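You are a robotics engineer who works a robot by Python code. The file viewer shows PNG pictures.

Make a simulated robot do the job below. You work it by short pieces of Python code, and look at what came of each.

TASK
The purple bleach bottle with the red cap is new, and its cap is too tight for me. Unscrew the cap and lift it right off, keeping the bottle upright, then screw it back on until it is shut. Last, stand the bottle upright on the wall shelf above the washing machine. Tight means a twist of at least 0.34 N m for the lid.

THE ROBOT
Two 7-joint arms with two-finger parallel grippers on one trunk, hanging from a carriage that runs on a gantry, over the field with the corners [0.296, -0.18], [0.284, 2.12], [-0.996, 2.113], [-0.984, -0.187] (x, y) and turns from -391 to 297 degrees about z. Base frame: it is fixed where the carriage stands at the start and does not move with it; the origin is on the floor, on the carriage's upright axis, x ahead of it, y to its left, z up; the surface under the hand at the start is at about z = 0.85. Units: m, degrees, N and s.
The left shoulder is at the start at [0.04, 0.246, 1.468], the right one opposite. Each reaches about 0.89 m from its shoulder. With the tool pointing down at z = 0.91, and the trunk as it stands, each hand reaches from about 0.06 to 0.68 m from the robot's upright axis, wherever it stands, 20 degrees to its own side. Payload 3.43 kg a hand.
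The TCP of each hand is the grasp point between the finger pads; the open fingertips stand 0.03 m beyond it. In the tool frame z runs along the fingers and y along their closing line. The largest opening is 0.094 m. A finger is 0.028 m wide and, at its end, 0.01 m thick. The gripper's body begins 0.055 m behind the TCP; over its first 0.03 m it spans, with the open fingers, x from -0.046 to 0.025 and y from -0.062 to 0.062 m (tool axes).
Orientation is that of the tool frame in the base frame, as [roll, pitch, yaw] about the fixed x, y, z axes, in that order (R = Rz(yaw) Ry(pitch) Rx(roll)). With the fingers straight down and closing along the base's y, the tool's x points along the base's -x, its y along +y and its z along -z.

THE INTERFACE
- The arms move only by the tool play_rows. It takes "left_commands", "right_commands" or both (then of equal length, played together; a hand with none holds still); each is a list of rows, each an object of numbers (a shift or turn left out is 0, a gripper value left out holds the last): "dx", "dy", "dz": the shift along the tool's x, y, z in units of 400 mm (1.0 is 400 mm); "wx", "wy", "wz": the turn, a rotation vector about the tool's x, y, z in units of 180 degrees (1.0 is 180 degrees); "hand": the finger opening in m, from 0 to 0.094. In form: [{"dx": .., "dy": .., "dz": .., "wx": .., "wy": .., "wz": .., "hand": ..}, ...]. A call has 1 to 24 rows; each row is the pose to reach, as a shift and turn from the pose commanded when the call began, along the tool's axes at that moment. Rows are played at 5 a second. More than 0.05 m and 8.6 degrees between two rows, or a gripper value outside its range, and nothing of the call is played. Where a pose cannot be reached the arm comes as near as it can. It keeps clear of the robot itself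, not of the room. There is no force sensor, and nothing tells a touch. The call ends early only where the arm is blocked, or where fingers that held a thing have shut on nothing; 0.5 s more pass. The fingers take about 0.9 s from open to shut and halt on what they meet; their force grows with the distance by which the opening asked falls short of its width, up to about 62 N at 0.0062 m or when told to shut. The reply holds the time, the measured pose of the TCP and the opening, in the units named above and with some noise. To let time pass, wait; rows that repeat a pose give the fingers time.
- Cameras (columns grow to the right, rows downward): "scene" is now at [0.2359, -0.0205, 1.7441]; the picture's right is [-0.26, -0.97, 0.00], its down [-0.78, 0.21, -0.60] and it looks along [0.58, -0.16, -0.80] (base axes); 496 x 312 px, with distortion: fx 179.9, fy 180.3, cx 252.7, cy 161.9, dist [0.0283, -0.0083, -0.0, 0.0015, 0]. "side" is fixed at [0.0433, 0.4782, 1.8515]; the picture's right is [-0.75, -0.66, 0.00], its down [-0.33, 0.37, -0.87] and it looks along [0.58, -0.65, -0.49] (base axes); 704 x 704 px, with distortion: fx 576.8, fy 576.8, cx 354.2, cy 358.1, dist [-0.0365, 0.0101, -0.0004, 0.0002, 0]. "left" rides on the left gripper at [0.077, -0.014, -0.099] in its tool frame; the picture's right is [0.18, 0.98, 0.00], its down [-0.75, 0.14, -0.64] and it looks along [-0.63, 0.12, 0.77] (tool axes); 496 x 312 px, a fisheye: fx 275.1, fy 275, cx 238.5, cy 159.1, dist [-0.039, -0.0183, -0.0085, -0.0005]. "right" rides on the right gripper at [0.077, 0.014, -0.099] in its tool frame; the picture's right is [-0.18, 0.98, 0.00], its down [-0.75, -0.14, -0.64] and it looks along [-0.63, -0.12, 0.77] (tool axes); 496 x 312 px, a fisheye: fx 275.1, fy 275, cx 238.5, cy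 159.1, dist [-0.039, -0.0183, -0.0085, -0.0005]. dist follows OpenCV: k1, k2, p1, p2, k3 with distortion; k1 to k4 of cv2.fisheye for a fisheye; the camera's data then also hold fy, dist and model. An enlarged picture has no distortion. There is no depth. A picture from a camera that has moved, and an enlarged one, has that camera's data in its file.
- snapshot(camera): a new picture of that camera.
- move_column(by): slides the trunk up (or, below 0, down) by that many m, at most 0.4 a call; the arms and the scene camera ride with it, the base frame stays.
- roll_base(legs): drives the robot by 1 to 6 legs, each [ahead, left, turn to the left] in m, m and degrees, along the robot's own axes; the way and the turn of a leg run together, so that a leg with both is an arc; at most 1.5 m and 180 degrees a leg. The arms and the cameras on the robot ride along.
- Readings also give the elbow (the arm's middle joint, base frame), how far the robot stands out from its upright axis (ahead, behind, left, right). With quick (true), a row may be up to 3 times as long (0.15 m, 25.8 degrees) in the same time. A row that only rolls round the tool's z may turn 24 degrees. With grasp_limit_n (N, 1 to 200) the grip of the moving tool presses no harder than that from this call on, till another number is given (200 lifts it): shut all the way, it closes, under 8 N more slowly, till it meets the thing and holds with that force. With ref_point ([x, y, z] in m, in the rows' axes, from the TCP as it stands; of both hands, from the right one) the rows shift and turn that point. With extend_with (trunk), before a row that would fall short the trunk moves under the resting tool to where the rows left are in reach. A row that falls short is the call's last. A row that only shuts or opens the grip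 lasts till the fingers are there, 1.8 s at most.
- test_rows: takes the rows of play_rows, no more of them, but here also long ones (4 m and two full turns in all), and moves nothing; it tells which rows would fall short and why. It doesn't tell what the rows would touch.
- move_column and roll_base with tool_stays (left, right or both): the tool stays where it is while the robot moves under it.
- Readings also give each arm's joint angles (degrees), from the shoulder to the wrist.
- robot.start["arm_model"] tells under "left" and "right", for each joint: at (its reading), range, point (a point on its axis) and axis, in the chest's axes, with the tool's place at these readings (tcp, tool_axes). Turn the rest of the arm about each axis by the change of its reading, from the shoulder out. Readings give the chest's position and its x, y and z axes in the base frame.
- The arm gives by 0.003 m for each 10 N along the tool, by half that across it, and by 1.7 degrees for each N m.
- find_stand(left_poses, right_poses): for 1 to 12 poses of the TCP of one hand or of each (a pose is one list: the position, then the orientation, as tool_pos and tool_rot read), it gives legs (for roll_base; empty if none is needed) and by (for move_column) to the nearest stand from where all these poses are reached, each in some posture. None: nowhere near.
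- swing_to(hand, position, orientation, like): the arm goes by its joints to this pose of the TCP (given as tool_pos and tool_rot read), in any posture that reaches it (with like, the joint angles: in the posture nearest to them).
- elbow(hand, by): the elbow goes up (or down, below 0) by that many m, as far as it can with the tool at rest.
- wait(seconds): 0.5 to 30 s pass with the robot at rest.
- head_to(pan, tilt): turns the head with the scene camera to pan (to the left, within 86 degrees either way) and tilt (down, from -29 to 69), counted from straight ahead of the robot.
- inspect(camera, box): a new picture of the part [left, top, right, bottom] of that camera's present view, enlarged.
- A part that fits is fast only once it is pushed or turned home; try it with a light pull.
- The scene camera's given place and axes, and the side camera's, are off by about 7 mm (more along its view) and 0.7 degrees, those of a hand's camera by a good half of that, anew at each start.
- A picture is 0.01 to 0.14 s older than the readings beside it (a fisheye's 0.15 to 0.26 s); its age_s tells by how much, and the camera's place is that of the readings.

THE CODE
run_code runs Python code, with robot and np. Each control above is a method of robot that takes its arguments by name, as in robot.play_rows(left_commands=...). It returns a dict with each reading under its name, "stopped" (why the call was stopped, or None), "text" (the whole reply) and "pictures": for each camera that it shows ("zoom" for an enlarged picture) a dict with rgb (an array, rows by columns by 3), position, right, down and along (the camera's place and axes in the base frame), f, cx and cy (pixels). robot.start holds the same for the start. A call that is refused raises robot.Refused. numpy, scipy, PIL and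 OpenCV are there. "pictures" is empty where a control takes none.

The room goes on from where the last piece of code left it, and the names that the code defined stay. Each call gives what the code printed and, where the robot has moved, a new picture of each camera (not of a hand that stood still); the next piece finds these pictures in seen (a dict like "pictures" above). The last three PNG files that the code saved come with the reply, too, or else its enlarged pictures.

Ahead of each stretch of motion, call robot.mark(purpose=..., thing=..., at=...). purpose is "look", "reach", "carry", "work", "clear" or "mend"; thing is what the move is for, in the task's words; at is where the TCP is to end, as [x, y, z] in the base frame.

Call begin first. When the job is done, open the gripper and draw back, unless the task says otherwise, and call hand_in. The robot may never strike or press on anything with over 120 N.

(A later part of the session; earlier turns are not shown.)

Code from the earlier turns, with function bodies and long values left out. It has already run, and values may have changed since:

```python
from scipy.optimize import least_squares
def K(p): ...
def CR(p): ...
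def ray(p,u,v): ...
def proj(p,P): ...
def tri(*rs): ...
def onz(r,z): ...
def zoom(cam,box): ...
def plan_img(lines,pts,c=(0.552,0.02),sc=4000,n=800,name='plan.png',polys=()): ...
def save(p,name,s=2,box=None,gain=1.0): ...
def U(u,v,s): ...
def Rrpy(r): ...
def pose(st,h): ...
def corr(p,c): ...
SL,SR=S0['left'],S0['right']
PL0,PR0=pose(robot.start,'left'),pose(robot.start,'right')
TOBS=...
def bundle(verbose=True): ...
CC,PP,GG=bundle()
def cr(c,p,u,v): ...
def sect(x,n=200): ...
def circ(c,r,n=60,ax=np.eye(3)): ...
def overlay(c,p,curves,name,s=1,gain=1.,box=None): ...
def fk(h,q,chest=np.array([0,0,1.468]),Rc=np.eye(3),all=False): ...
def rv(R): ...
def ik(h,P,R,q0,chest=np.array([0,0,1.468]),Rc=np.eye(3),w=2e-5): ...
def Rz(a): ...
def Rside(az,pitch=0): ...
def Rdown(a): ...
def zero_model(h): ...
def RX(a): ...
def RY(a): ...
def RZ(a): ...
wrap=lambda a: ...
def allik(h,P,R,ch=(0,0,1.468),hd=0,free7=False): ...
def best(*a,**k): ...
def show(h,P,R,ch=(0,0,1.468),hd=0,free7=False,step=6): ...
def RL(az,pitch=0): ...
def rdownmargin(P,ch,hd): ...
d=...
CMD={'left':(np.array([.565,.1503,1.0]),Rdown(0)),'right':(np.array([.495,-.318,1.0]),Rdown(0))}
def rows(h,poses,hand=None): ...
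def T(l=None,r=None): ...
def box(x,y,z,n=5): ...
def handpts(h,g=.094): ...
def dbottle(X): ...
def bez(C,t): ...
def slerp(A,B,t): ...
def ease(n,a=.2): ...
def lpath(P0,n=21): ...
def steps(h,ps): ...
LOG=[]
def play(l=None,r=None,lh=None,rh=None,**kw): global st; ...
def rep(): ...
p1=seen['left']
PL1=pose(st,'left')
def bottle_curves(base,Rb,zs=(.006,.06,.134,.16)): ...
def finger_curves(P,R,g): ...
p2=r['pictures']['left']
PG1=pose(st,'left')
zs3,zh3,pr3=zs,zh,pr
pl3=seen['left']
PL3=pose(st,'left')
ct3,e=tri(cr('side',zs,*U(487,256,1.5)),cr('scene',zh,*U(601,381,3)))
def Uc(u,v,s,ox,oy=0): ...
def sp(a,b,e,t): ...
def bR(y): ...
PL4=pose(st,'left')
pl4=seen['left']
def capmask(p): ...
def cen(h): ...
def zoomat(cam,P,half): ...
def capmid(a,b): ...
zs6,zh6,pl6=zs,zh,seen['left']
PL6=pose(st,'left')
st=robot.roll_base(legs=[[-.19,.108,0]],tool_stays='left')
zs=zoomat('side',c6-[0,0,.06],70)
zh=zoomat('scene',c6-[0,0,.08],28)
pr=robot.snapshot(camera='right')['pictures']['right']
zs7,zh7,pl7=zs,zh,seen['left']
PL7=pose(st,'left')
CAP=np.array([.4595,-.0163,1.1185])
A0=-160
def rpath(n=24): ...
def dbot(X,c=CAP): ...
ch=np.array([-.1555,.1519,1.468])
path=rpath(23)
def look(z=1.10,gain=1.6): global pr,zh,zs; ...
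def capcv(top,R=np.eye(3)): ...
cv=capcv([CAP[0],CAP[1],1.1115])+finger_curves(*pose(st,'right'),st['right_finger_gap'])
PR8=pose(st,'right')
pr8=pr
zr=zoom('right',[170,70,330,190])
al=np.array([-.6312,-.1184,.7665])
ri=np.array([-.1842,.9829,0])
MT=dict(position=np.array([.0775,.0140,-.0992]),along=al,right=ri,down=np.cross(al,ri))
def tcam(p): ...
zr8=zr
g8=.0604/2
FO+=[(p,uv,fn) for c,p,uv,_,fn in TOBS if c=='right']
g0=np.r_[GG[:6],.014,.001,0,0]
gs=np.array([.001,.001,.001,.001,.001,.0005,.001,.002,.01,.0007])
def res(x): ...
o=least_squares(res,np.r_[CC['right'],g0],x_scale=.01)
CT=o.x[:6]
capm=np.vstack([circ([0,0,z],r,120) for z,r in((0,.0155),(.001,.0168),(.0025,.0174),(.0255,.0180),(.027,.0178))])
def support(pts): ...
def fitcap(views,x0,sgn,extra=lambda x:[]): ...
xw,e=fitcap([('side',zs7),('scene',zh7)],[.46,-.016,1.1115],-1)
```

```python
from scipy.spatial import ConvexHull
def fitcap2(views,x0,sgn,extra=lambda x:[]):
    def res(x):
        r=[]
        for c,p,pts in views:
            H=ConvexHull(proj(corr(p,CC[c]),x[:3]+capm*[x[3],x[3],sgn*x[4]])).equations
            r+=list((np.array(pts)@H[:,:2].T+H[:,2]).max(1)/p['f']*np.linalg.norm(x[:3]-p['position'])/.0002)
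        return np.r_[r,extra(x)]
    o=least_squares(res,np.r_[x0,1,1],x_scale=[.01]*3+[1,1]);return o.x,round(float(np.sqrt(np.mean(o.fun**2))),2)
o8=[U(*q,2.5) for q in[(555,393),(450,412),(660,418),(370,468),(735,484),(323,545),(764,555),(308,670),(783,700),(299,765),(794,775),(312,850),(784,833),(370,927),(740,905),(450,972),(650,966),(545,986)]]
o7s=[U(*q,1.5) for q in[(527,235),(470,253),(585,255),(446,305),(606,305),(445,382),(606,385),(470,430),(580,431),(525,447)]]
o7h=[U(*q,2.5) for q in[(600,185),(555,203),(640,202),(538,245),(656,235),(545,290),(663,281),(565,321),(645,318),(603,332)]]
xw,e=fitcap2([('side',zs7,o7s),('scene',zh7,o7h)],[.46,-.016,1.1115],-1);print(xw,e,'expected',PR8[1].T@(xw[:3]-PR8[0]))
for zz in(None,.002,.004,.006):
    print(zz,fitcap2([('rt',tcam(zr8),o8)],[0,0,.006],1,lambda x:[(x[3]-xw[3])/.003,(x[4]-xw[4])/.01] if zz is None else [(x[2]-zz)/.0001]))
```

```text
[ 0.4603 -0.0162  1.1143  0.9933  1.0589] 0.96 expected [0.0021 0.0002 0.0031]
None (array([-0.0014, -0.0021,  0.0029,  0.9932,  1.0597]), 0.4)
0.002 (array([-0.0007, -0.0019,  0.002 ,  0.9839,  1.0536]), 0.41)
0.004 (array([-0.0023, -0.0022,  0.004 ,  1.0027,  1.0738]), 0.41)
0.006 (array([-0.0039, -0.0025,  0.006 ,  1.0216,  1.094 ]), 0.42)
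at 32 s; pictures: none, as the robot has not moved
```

```python
CAP=CAP+[-.0012,.0017,.0015]
robot.mark(purpose='reach',thing='red cap',at=[float(v) for v in CAP])
play(r=[(CAP,Rdown(A0))]*4,rh=[.05,0,0,0])
zr9=zoom('right',[170,70,330,190]);zs9=zoomat('side',[.46,-.016,1.1],45);ST9=dict(st)
assert .028<st['right_finger_gap']<.042
robot.mark(purpose='work',thing='red cap',at=[float(v) for v in CAP+[0,0,.0015]])
PITCH=.003
def scr(d,dz=0): return (CAP+[0,0,PITCH*d/360+dz],Rdown(A0+d))
ds=[3,8,15,25,39,57,77,97,117,137,155,169,177,180,180]
play(r=[scr(d) for d in ds],rh=0)
zr=zoom('right',[170,70,330,190]);zs=zoomat('side',[.46,-.016,1.1],45)
def pair(ps,name,s=1.5,gain=2.):
    a=np.hstack([p['rgb'] for p in ps]);save({'rgb':a},name,s,gain=gain)
pair([zr9,zr],'a.png',1.6,2.2);pair([zs9,zs],'b.png',1.1,1.5)
```

```text
t 33.6 stopped None chest [-0.1556, 0.1504, 1.4668] {"right joints allow a turn about the tool's z of": [50.0, -360.0]}
  left [ 0.4599 -0.0155  0.9756] [-76.7, 89.5, -136.6] gap 0.0737 err mm [-0.1 -0.5  1.4] deg [-0.34  0.36  0.1 ] q [34.3, -2.7, -23.2, 22.0, -30.9, 36.0, -7.1]
  right [ 0.458  -0.0146  1.1177] [179.9, -0.2, 20.1] gap 0.0341 err mm [-0.3 -0.  -2.3] deg [-0.03 -0.22  0.1 ] q [51.6, -18.8, -20.9, 43.2, 38.7, -98.4, 134.7]
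t 36.9 stopped None chest [-0.1556, 0.1504, 1.4668] {"right joints allow a turn about the tool's z of": [230.0, -220.0]}
  left [ 0.4597 -0.016   0.9757] [6.1, 89.8, -54.0] gap 0.0737 err mm [-0.3 -1.   1.5] deg [-0.16 -0.12 -0.1 ] q [34.3, -2.7, -23.3, 21.9, -30.7, 36.1, -7.4]
  right [ 0.4578 -0.0158  1.1203] [179.8, 0.1, -160.0] gap 0.0342 err mm [-0.5 -1.2 -1.2] deg [ 0.22 -0.03  0.  ] q [54.7, -15.6, -4.0, 39.3, -45.5, -97.5, 26.1]
at 37 s; pictures: scene, right, left, side, a.png, b.png
```

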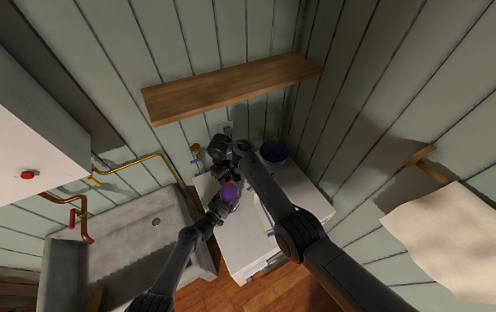

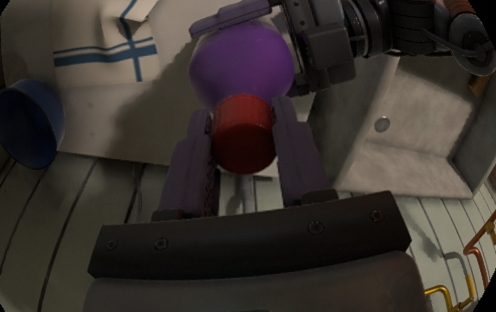

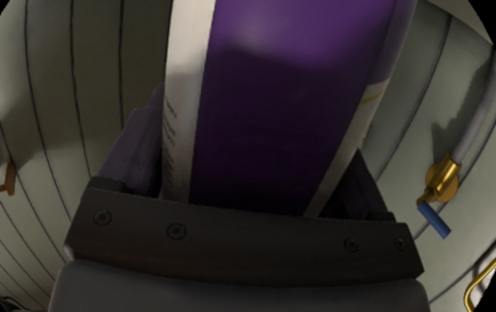

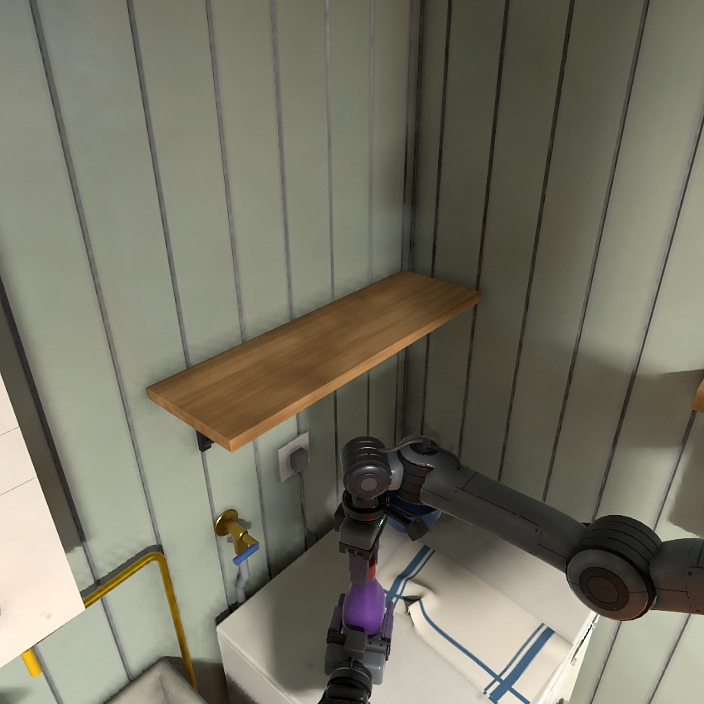

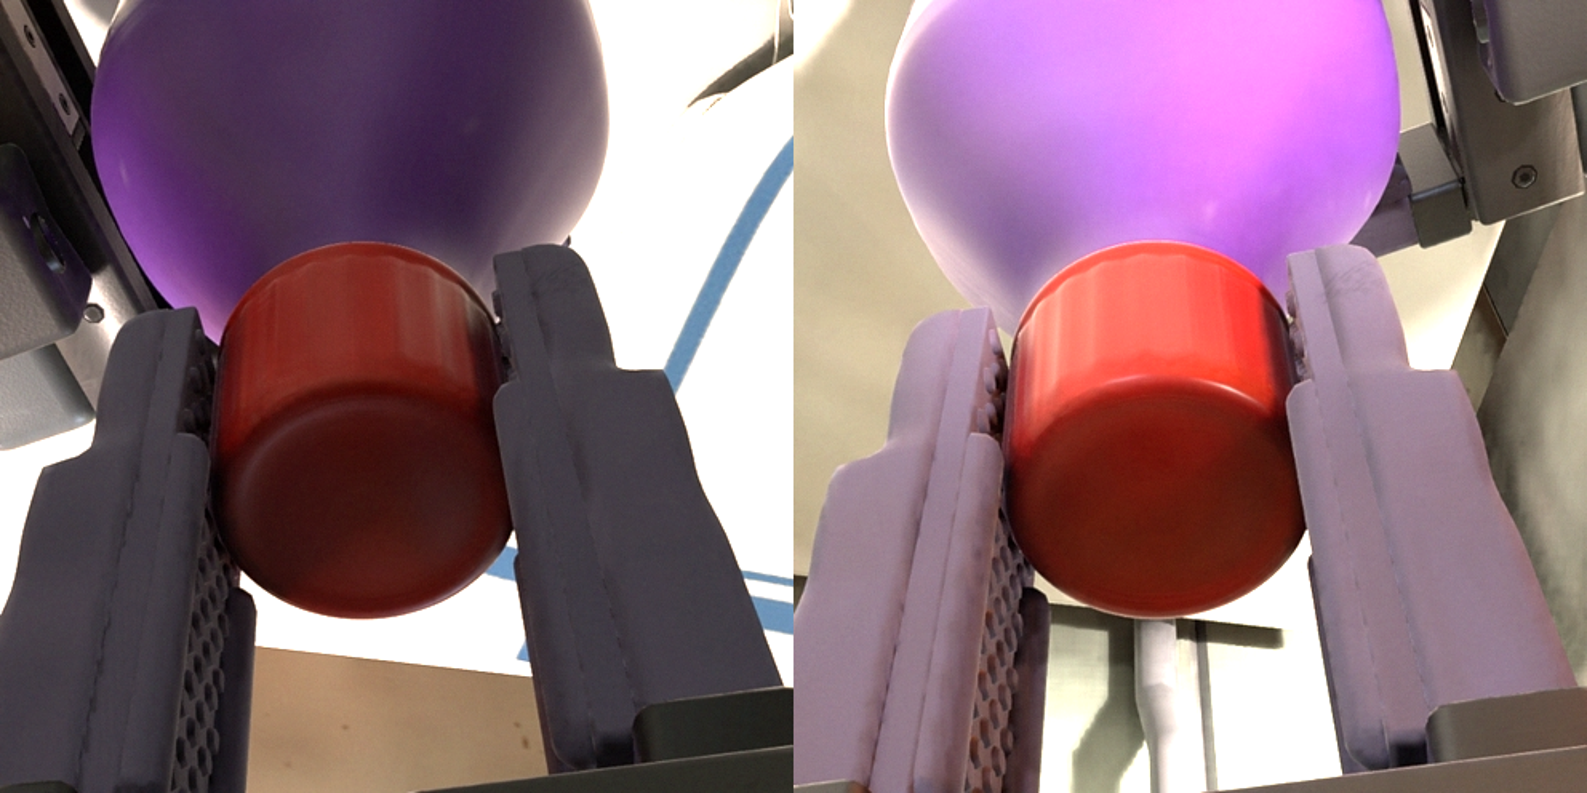

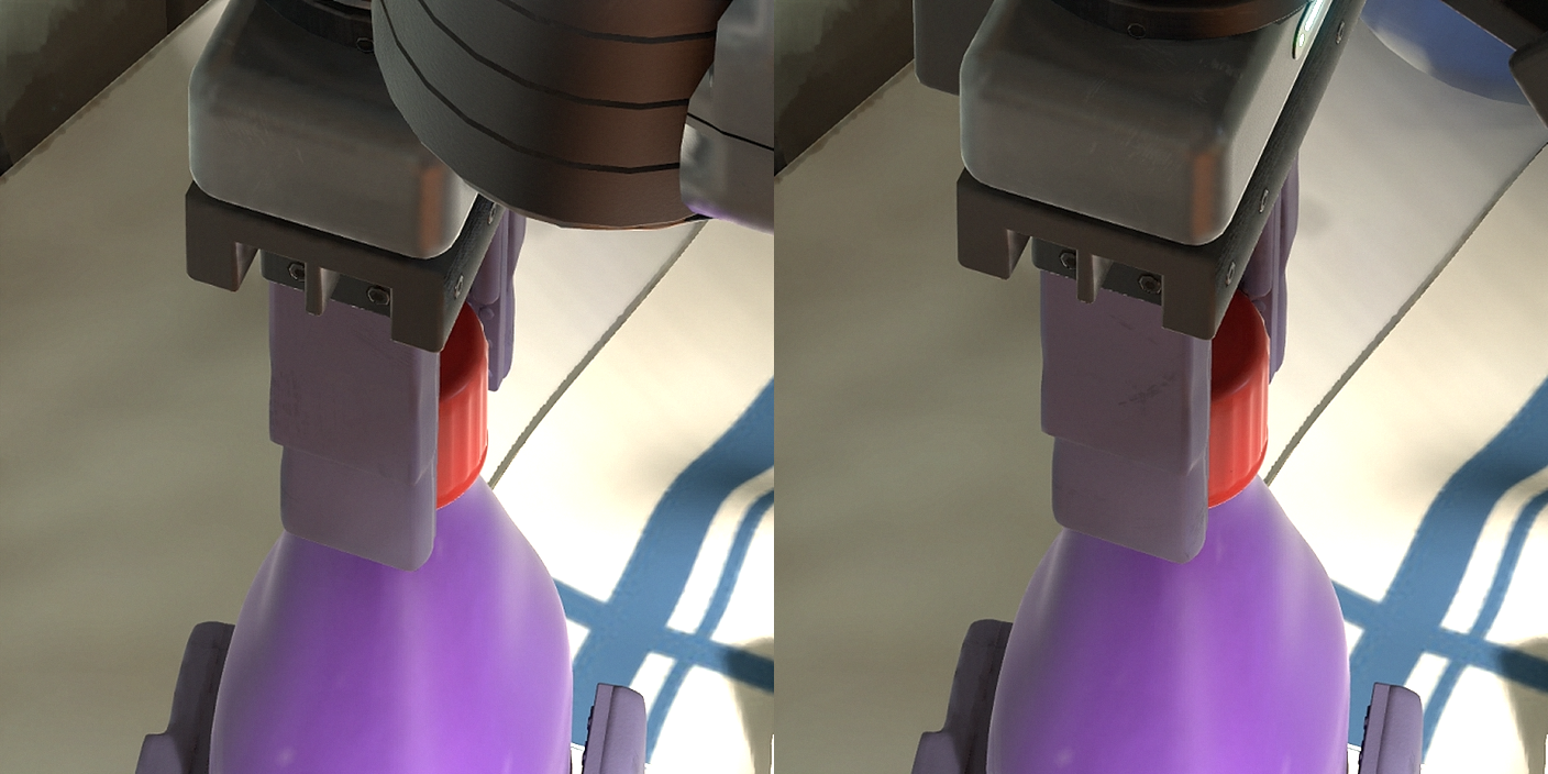

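```python
zr10,zs10=zr,zs
ds=[186,200,220,240,260,280,300,320,340,358,371,378,380]
ps=[scr(d,.001*(d-180)/200) for d in ds]+[scr(380,.003),scr(380,.0045),scr(380,.0045)]
print(T(r=ps+[scr(380,.04),scr(380,.08)]))
robot.mark(purpose='work',thing='red cap',at=[float(v) for v in ps[-1][0]])
play(r=ps,rh=0)
zr=zoom('right',[170,70,330,190]);zs=zoomat('side',[.46,-.016,1.1],45)
pair([zr9,zr],'a.png',1.6,2.2);pair([zs9,zs],'b.png',1.1,1.5)
```

```text
every row is in reach
t 40.3 stopped None chest [-0.1556, 0.1504, 1.4673] {"right joints allow a turn about the tool's z of": [360.0, -20.0]}
  left [ 0.4598 -0.0155  0.9755] [-84.2, 89.5, -144.2] gap 0.0737 err mm [-0.2 -0.5  1.3] deg [-0.29  0.41  0.  ] q [34.6, -2.7, -23.4, 21.4, -30.8, 36.3, -7.0]
  right [ 0.4582 -0.0146  1.1267] [179.7, 0.1, 40.2] gap 0.0342 err mm [-0.1 -0.  -1. ] deg [-0.29 -0.12  0.2 ] q [70.9, -13.1, -17.1, 14.0, -67.0, -77.3, -149.9]
at 40 s; pictures: scene, right, left, side, a.png, b.png
```

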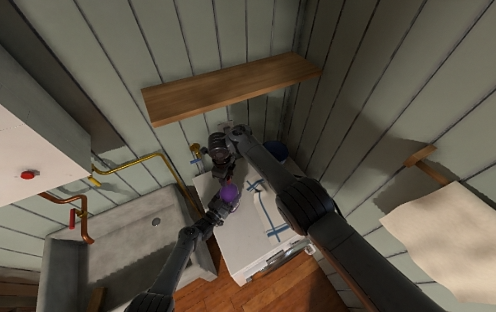

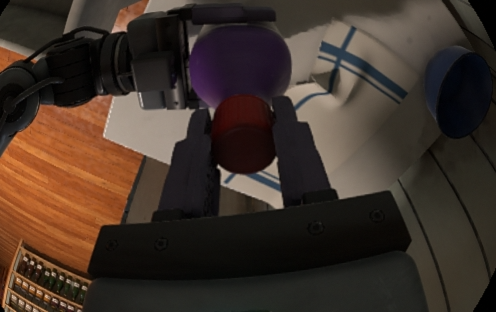

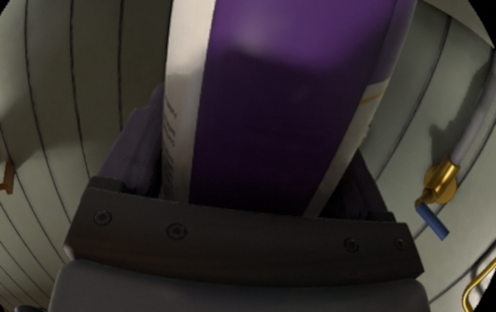

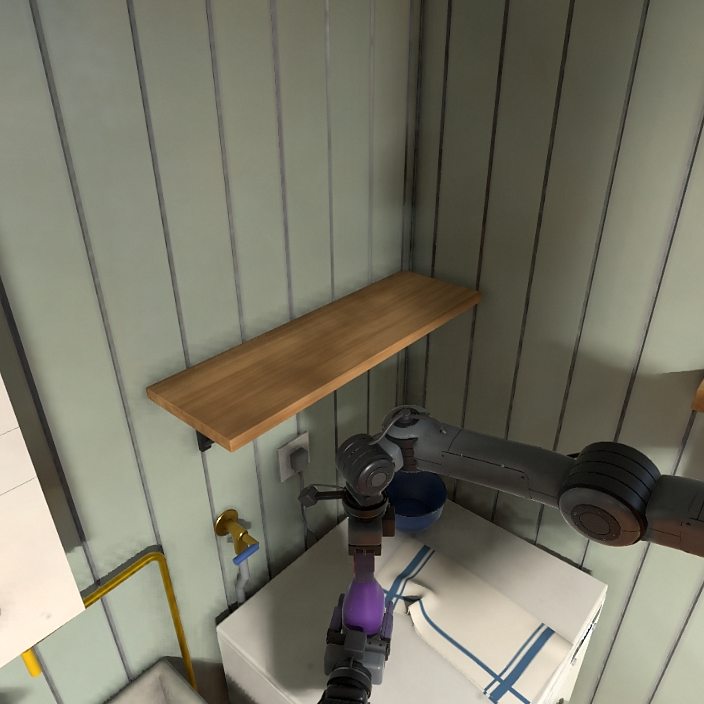

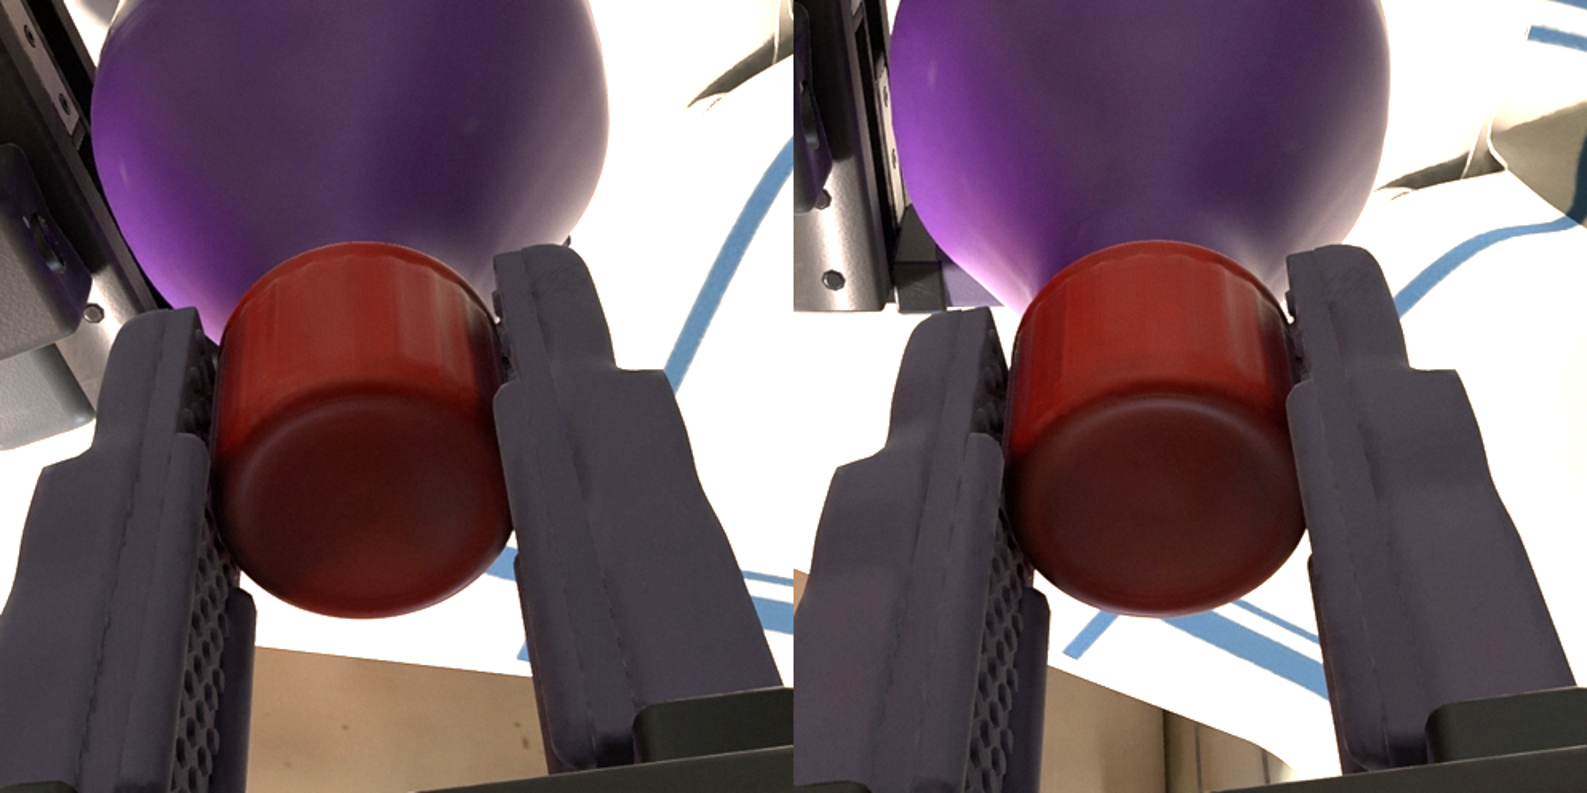

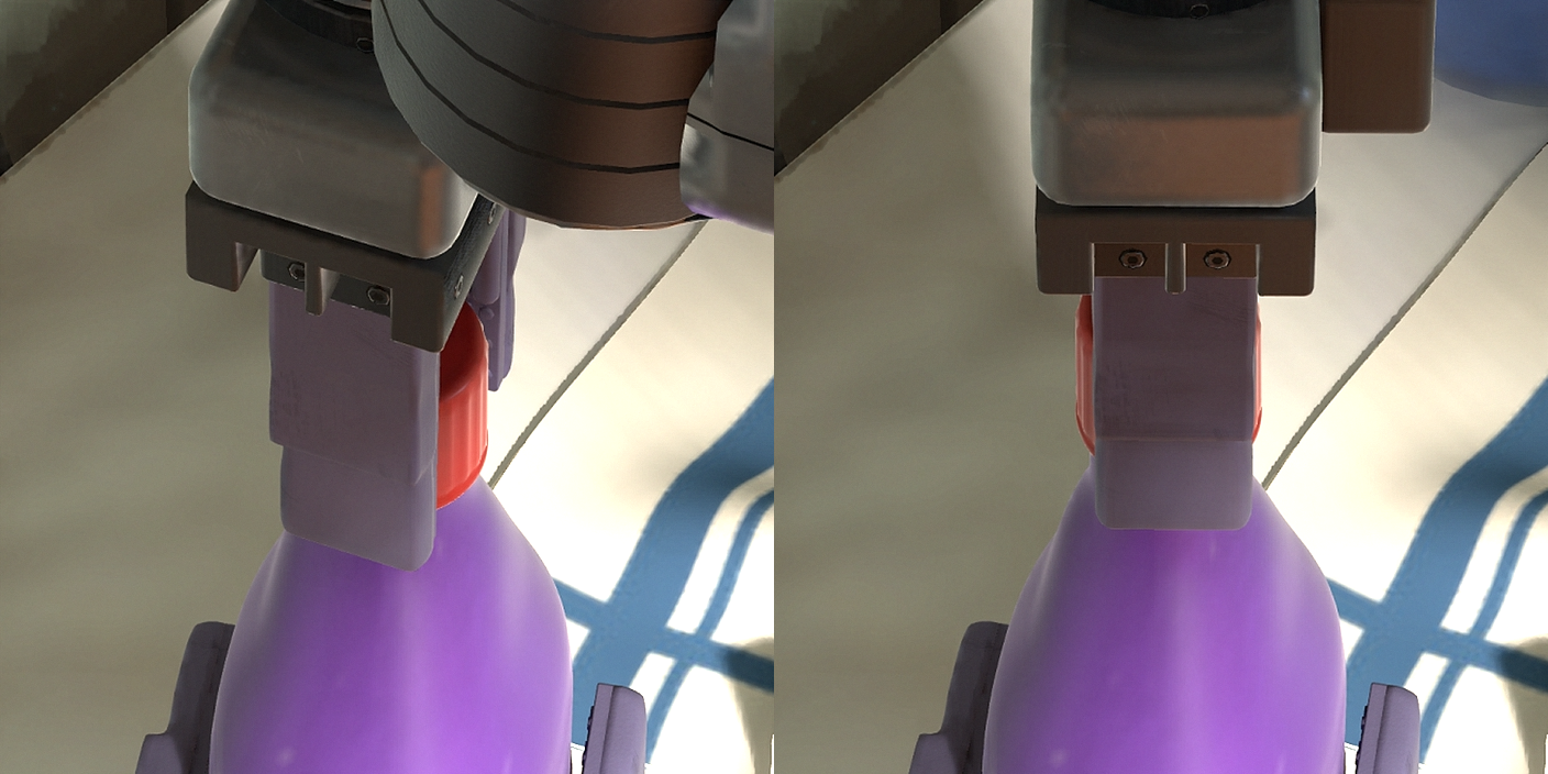

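```python
zr11,zs11,ST11=zr,zs,dict(st)
Ra=Rdown(A0+380)
up=lambda dz:(CAP+[0,0,dz],Ra)
print(T(r=[up(d) for d in(.02,.05,.07,.09)]))
print(fk('right',st['right_joint angles'],ch,Rz(-14.2),True)[2][3:])
robot.mark(purpose='work',thing='red cap',at=[float(v) for v in up(.09)[0]])
play(r=[up(.011),up(.017)],rh=0)
assert abs(st['left_tool_pos'][2]-.9755)<.0015 and st['right_tool_pos'][2]>CMD['right'][0][2]-.003
play(r=[up(.017+.073*t) for t in ease(8,.35)]+[up(.09)]*2,rh=0)
zr=zoom('right',[150,0,350,190]);zs=zoomat('side',[.46,-.016,1.145],55);zh=zoomat('scene',[.46,-.016,1.14],22)
save(zr,'a.png',2,gain=2);save(zs,'b.png',1.4,gain=1.4);save(zh,'c.png',2.5,gain=1.6)
```

```text
every row is in reach
[[ 0.1537 -0.0918  1.3889]
 [ 0.4331 -0.0853  1.3342]
 [ 0.4589 -0.0136  1.3167]
 [ 0.459  -0.0139  1.2617]]
t 41.1 stopped None chest [-0.1556, 0.1504, 1.4673] {"right joints allow a turn about the tool's z of": [360.0, -20.0]}
  left [ 0.4599 -0.0155  0.9756] [-84.9, 89.5, -145.1] gap 0.0737 err mm [-0.1 -0.5  1.4] deg [-0.29  0.41 -0.2 ] q [34.6, -2.7, -23.4, 21.4, -30.8, 36.3, -7.0]
  right [ 0.4583 -0.0134  1.1354] [179.8, 0.2, 40.1] gap 0.0342 err mm [-0.   1.2 -1.6] deg [-0.28  0.02  0.1 ] q [72.0, -13.3, -16.3, 13.4, -68.3, -77.9, -148.8]
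t 43.2 stopped None chest [-0.1556, 0.1504, 1.4674] {"right joints allow a turn about the tool's z of": [130.0, -30.0]}
  left [ 0.4599 -0.0155  0.9756] [-84.4, 89.6, -144.5] gap 0.0737 err mm [-0.1 -0.5  1.4] deg [-0.23  0.33 -0.1 ] q [34.6, -2.7, -23.4, 21.4, -30.8, 36.3, -7.0]
  right [ 0.4579 -0.0146  1.2081] [179.8, 0.1, 40.1] gap 0.0342 err mm [-0.4 -0.  -1.9] deg [-0.22 -0.05  0.1 ] q [77.4, -14.6, -2.0, 12.5, -77.6, -91.4, -142.0]
at 43 s; pictures: scene, right, side, a.png, b.png, c.png
```

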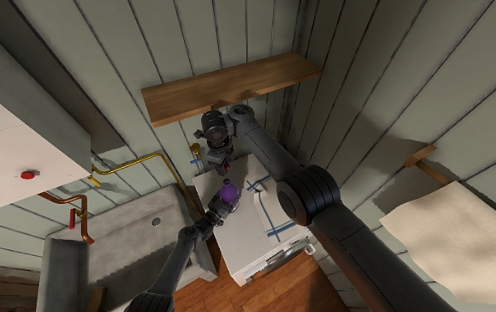

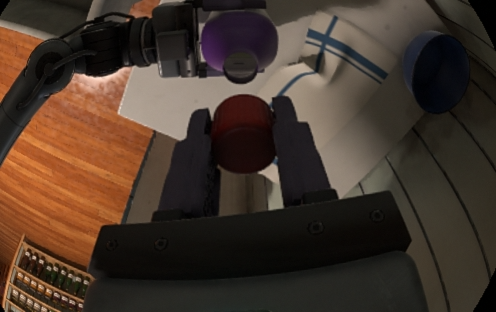

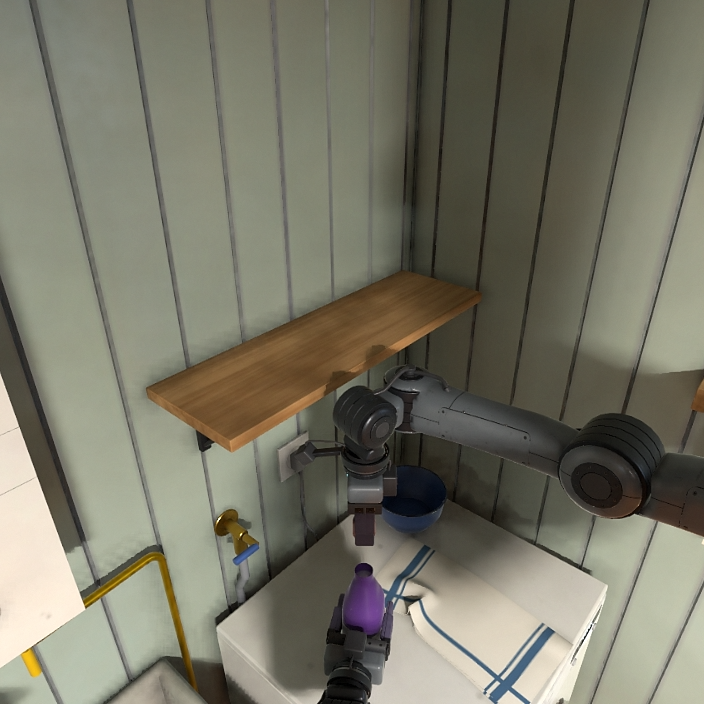

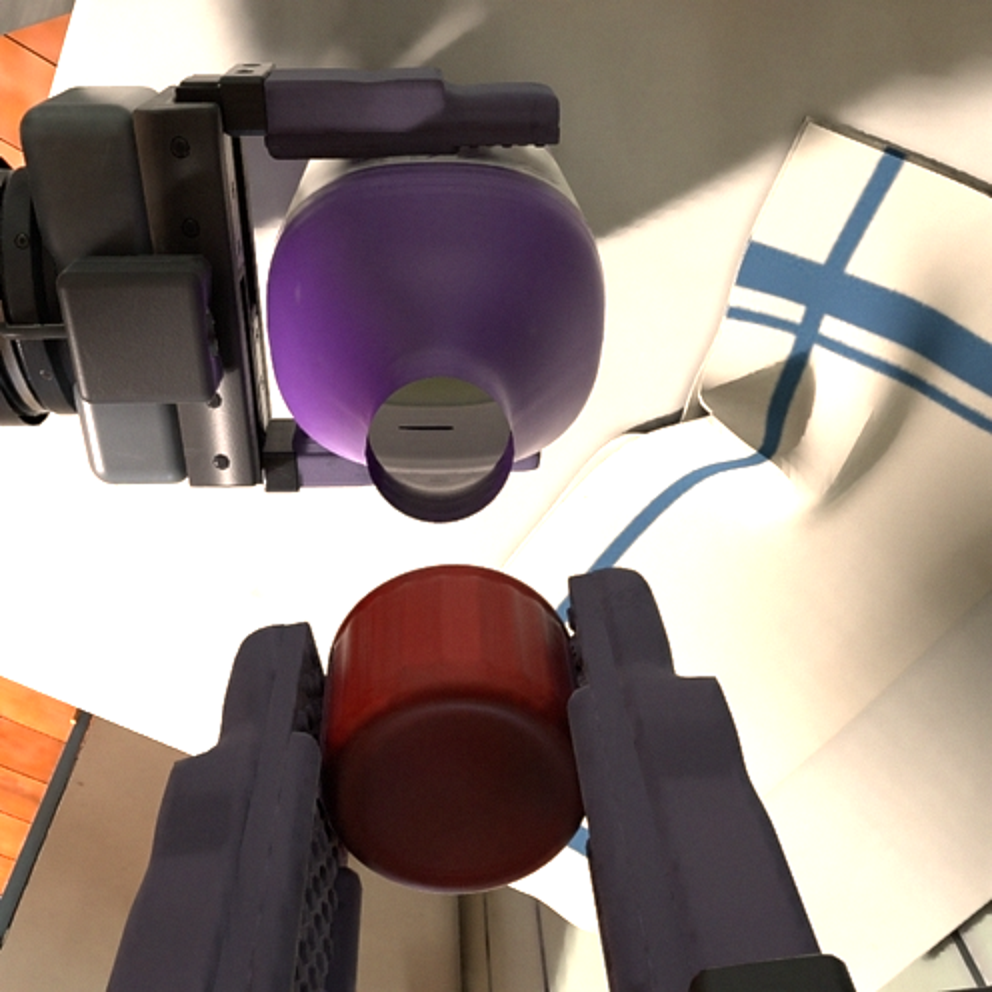

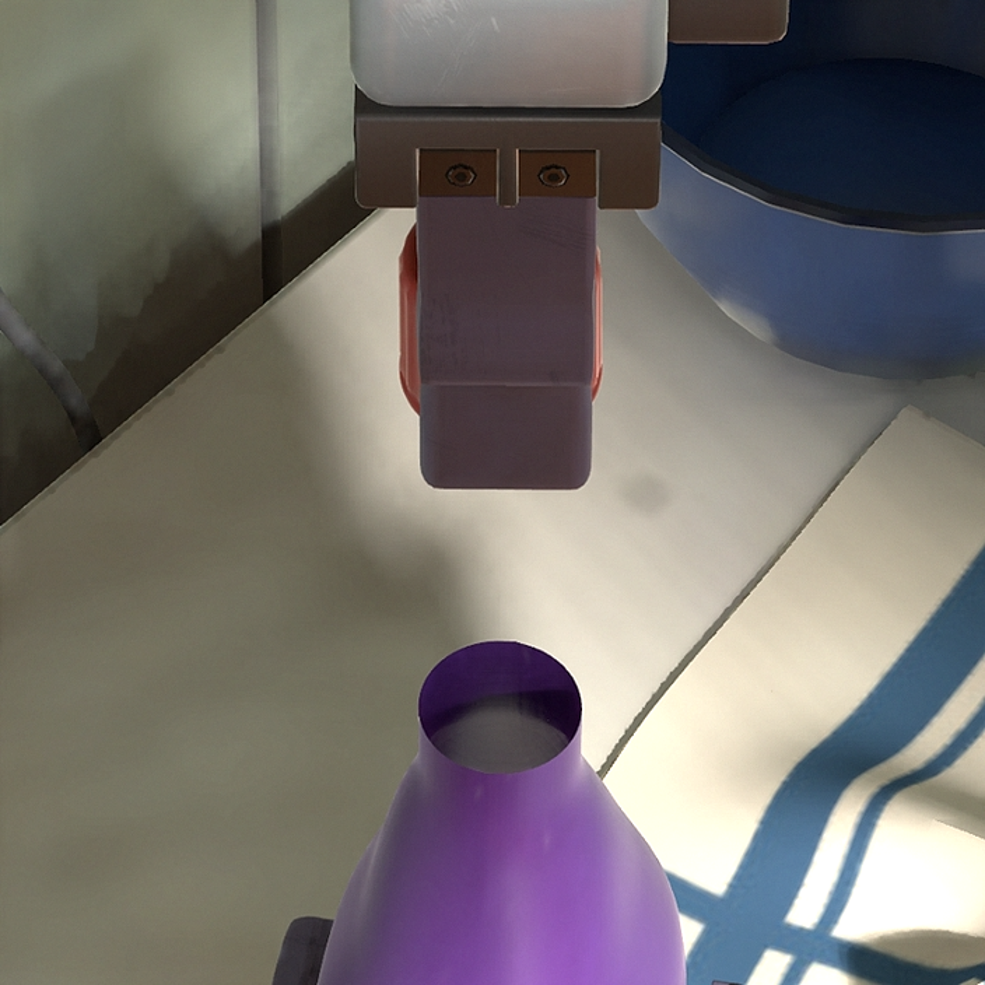

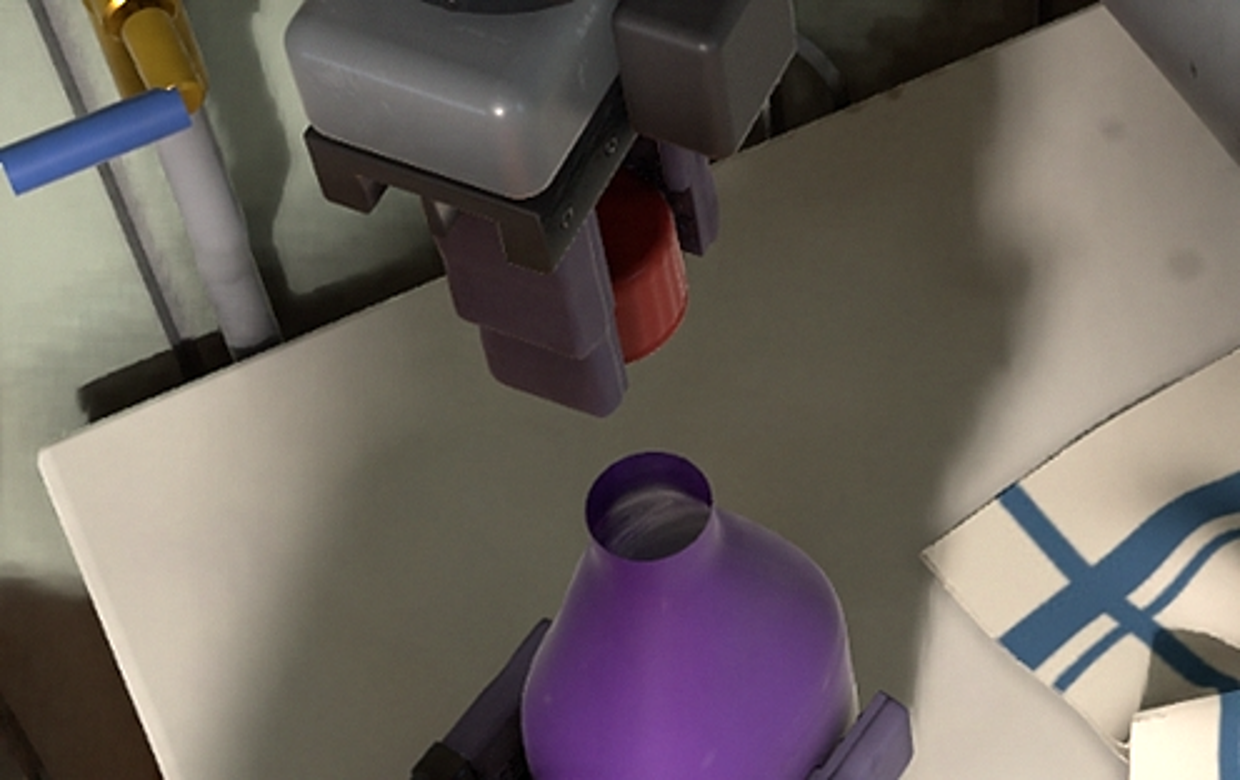

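```python
print('neck',tri(cr('side',zs,*U(500,707,1.4)),cr('scene',zh,*U(649,506,2.5))))
zr12,zs12,zh12=zr,zs,zh
ps=[up(.09-.07*t) for t in ease(7,.3)]+[up(d) for d in(.014,.009,.005,.002,.0005,.0005)]
print(T(r=ps[::3]+[(CAP,Rdown(A0+d)) for d in np.linspace(380,-40,15)]))
robot.mark(purpose='carry',thing='red cap',at=[float(v) for v in up(.002)[0]])
play(r=ps,rh=0)
zr=zoom('right',[170,70,330,190]);zs=zoomat('side',[.46,-.016,1.1],45);zh=zoomat('scene',[.46,-.016,1.14],22)
pair([zr11,zr],'a.png',1.6,2.2);pair([zs11,zs],'b.png',1.1,1.5)
overlay('scene',zh,[circ(xw[:3]-[0,0,.0286],.0178),circ(xw[:3]-[0,0,.001],.017)],'c.png',2.5,1.6)
```

```text
neck (array([ 0.4595, -0.0154,  1.0916]), [0.00015400647842432638, 0.00015400647842444198])
right hand would fall short: row 13, 14, 15, 16, 17 (row 13: joint 7 at its end (1 is at the shoulder); short by 0.001 m and 127.0 degrees; another posture of the arm reaches the last pose; with extend_with the robot looks for a place from which the rows are i
t 45.9 stopped None chest [-0.1555, 0.1503, 1.4675] {"right joints allow a turn about the tool's z of": [360.0, -20.0]}
  left [ 0.4601 -0.0158  0.9756] [-92.1, 89.5, -152.2] gap 0.0737 err mm [ 0.1 -0.8  1.4] deg [-0.23  0.44 -0.1 ] q [34.6, -2.8, -23.4, 21.3, -30.9, 36.3, -7.0]
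  right [ 0.4581 -0.0162  1.121 ] [-179.8, -0.4, 40.1] gap 0.0342 err mm [-0.2 -1.6  0.5] deg [ 0.41 -0.18  0.1 ] q [67.1, -12.9, -13.0, 19.4, -65.0, -82.0, -152.7]
at 46 s; pictures: scene, right, left, side, a.png, b.png, c.png
```

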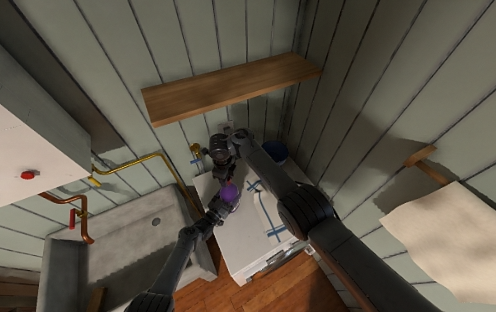

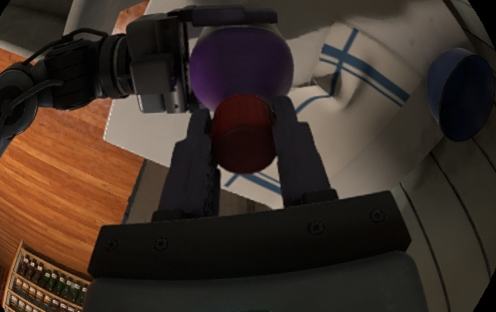

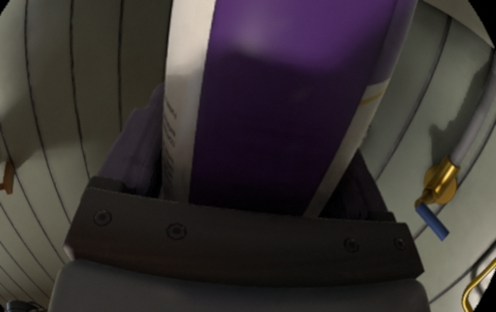

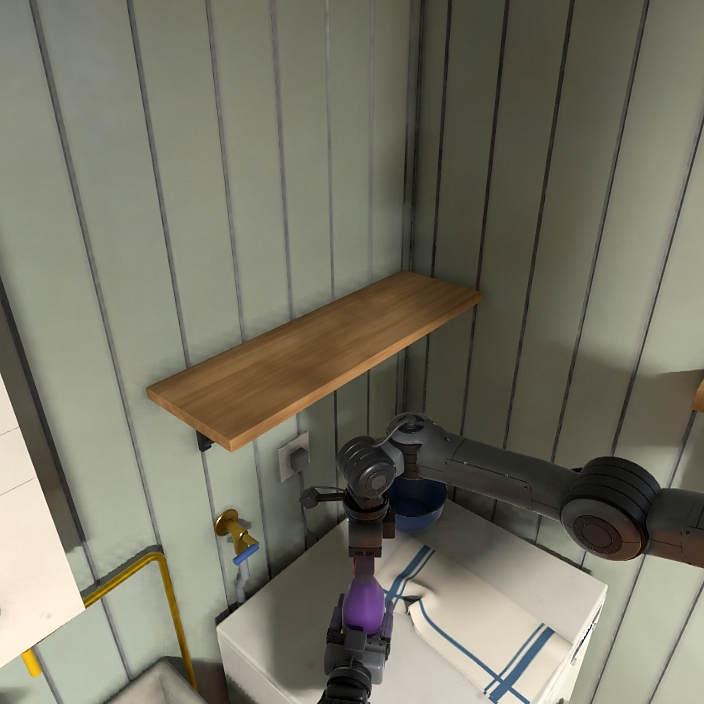

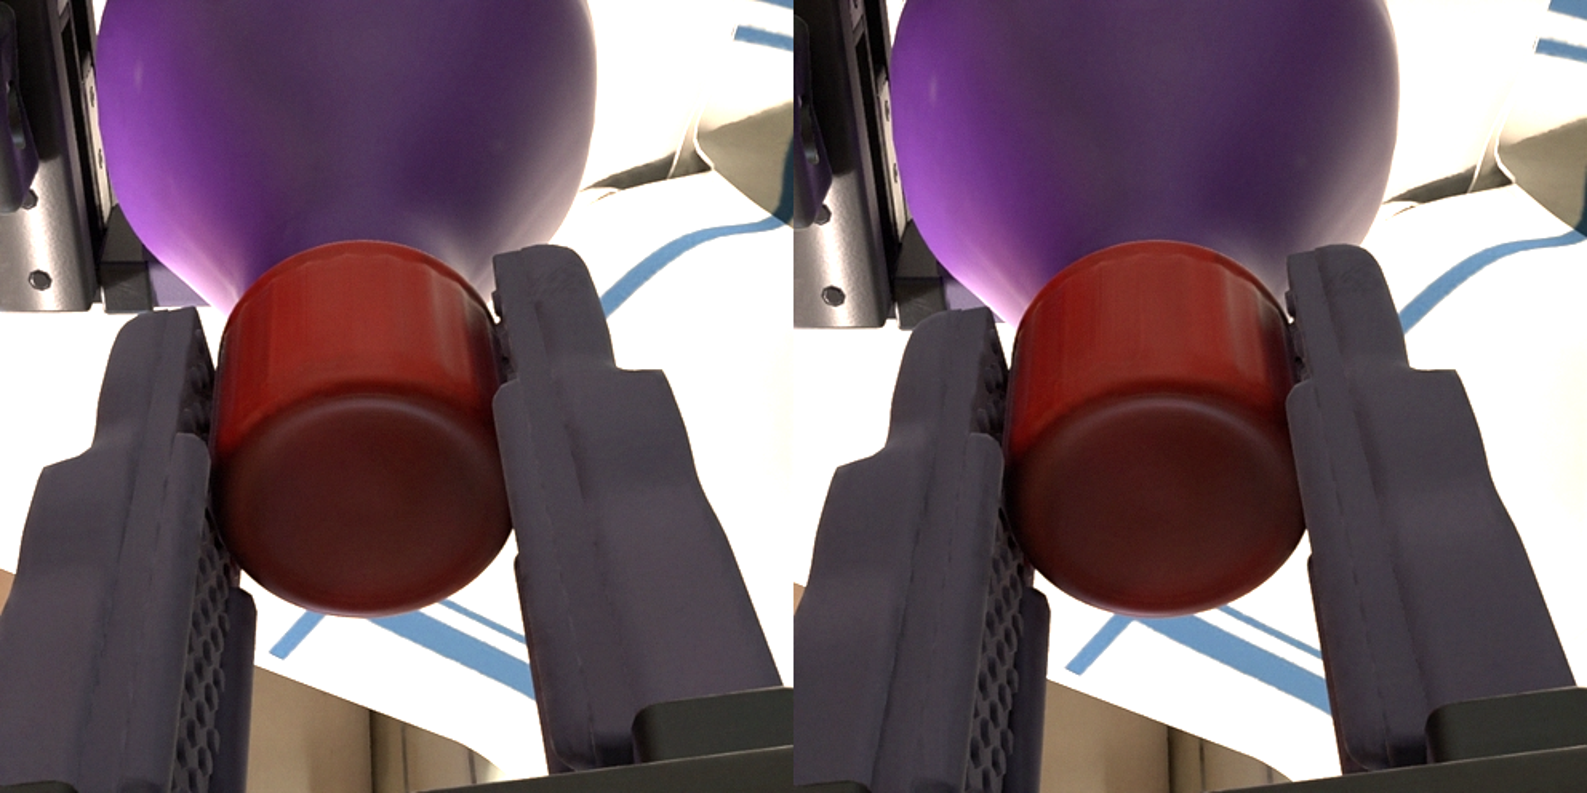

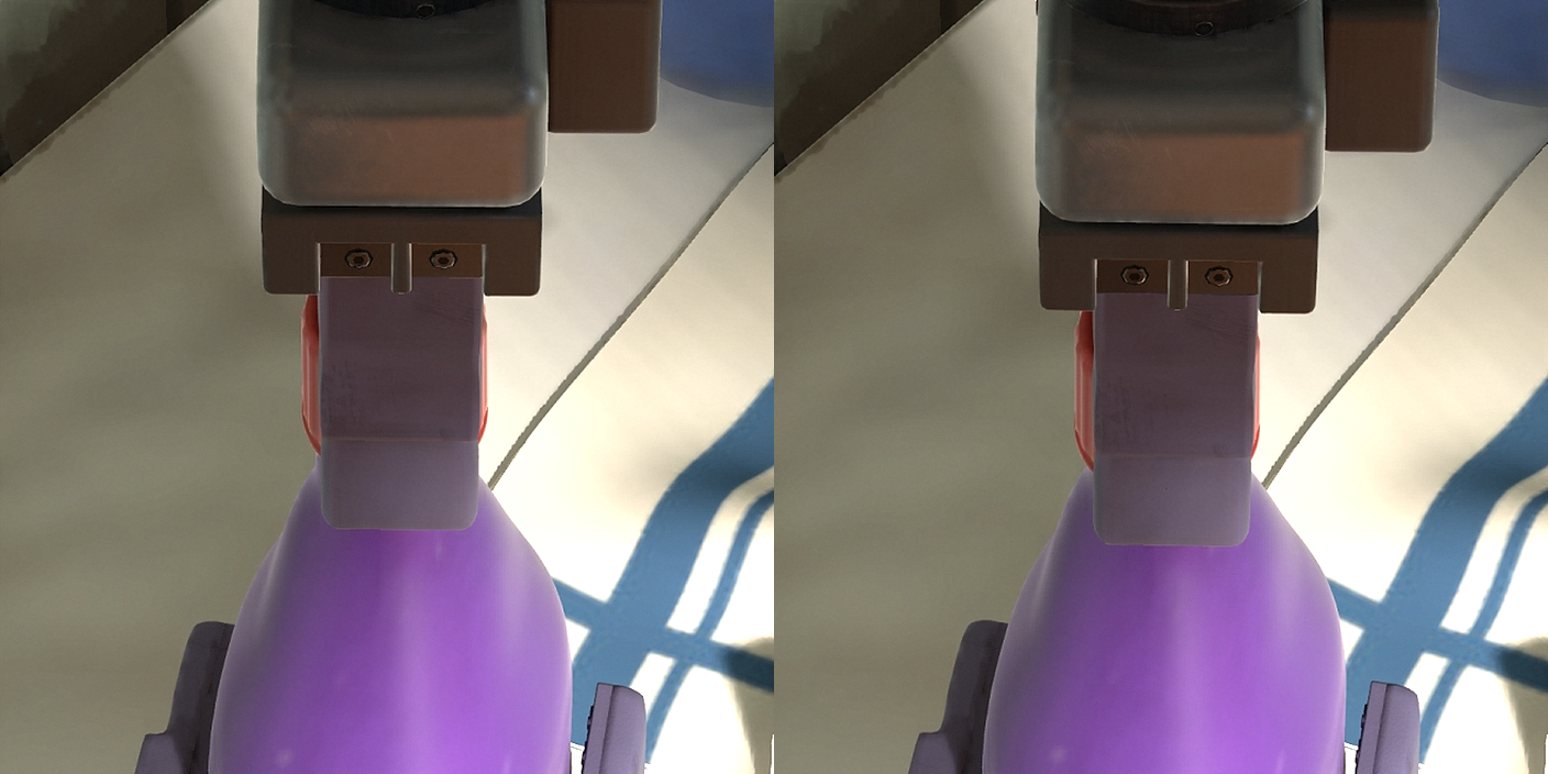

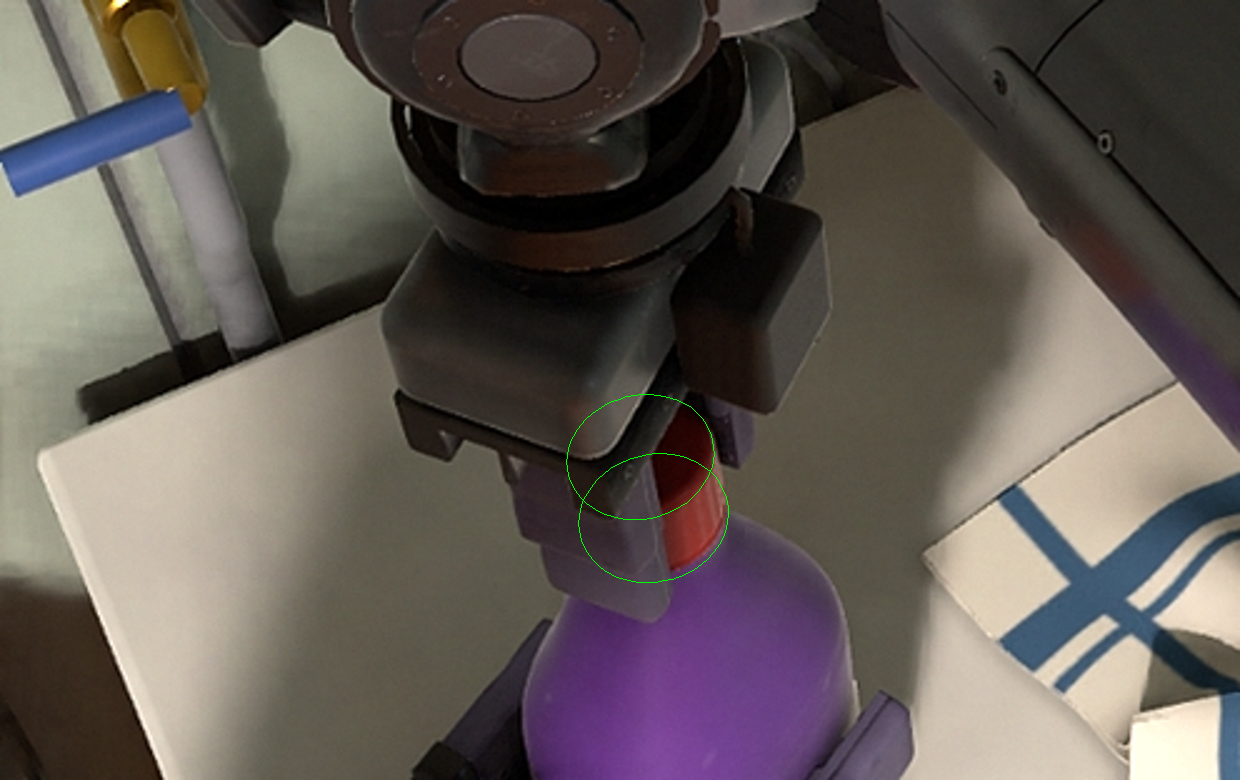

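```python
zr13,zs13,zh13=zr,zs,zh
def scr2(d): return (CAP+[0,0,np.interp(d,[110,380],[-.0015,.0005])],Rdown(A0+d))
ds=[378,372,361,345,326,307,288,269,250,231,212,193,174,157,143,133,127,125,125]
ps=[scr2(d) for d in ds]
tt=T(r=ps+[scr2(d) for d in(100,70,40,10,-20)]);print(tt)
assert 'every row' in tt
robot.mark(purpose='work',thing='red cap',at=[float(v) for v in ps[-1][0]])
play(r=ps,rh=0,grasp_limit_n=26)
def lag(): return np.degrees(rv(pose(st,'right')[1]@CMD['right'][1].T))[2]
d=125;ZR=[zoom('right',[200,85,290,180])]
if lag()<.8:
    play(r=[scr2(d-x) for x in(4,10,16,22,27,30,30)],rh=0);d-=30;ZR.append(zoom('right',[200,85,290,180]))
print(d,lag())
zs=zoomat('side',[.46,-.016,1.1],45)
pair(ZR,'a.png',1.6,1.6);pair([zs9,zs],'b.png',1.1,1.5)
```

```text
right hand would fall short: row 12, 13, 14, 15, 16, 17, 18, 19, 20, 21, 22 (row 12: joint 7 at its end (1 is at the shoulder); short by 0.001 m and 151.0 degrees; another posture of the arm reaches the last pose; with extend_with the robot looks for a place f
Traceback (most recent call last):
  File "code49", line 7, in <module>
    assert 'every row' in tt
           ^^^^^^^^^^^^^^^^^
AssertionError
at 46 s; pictures: scene, side
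```

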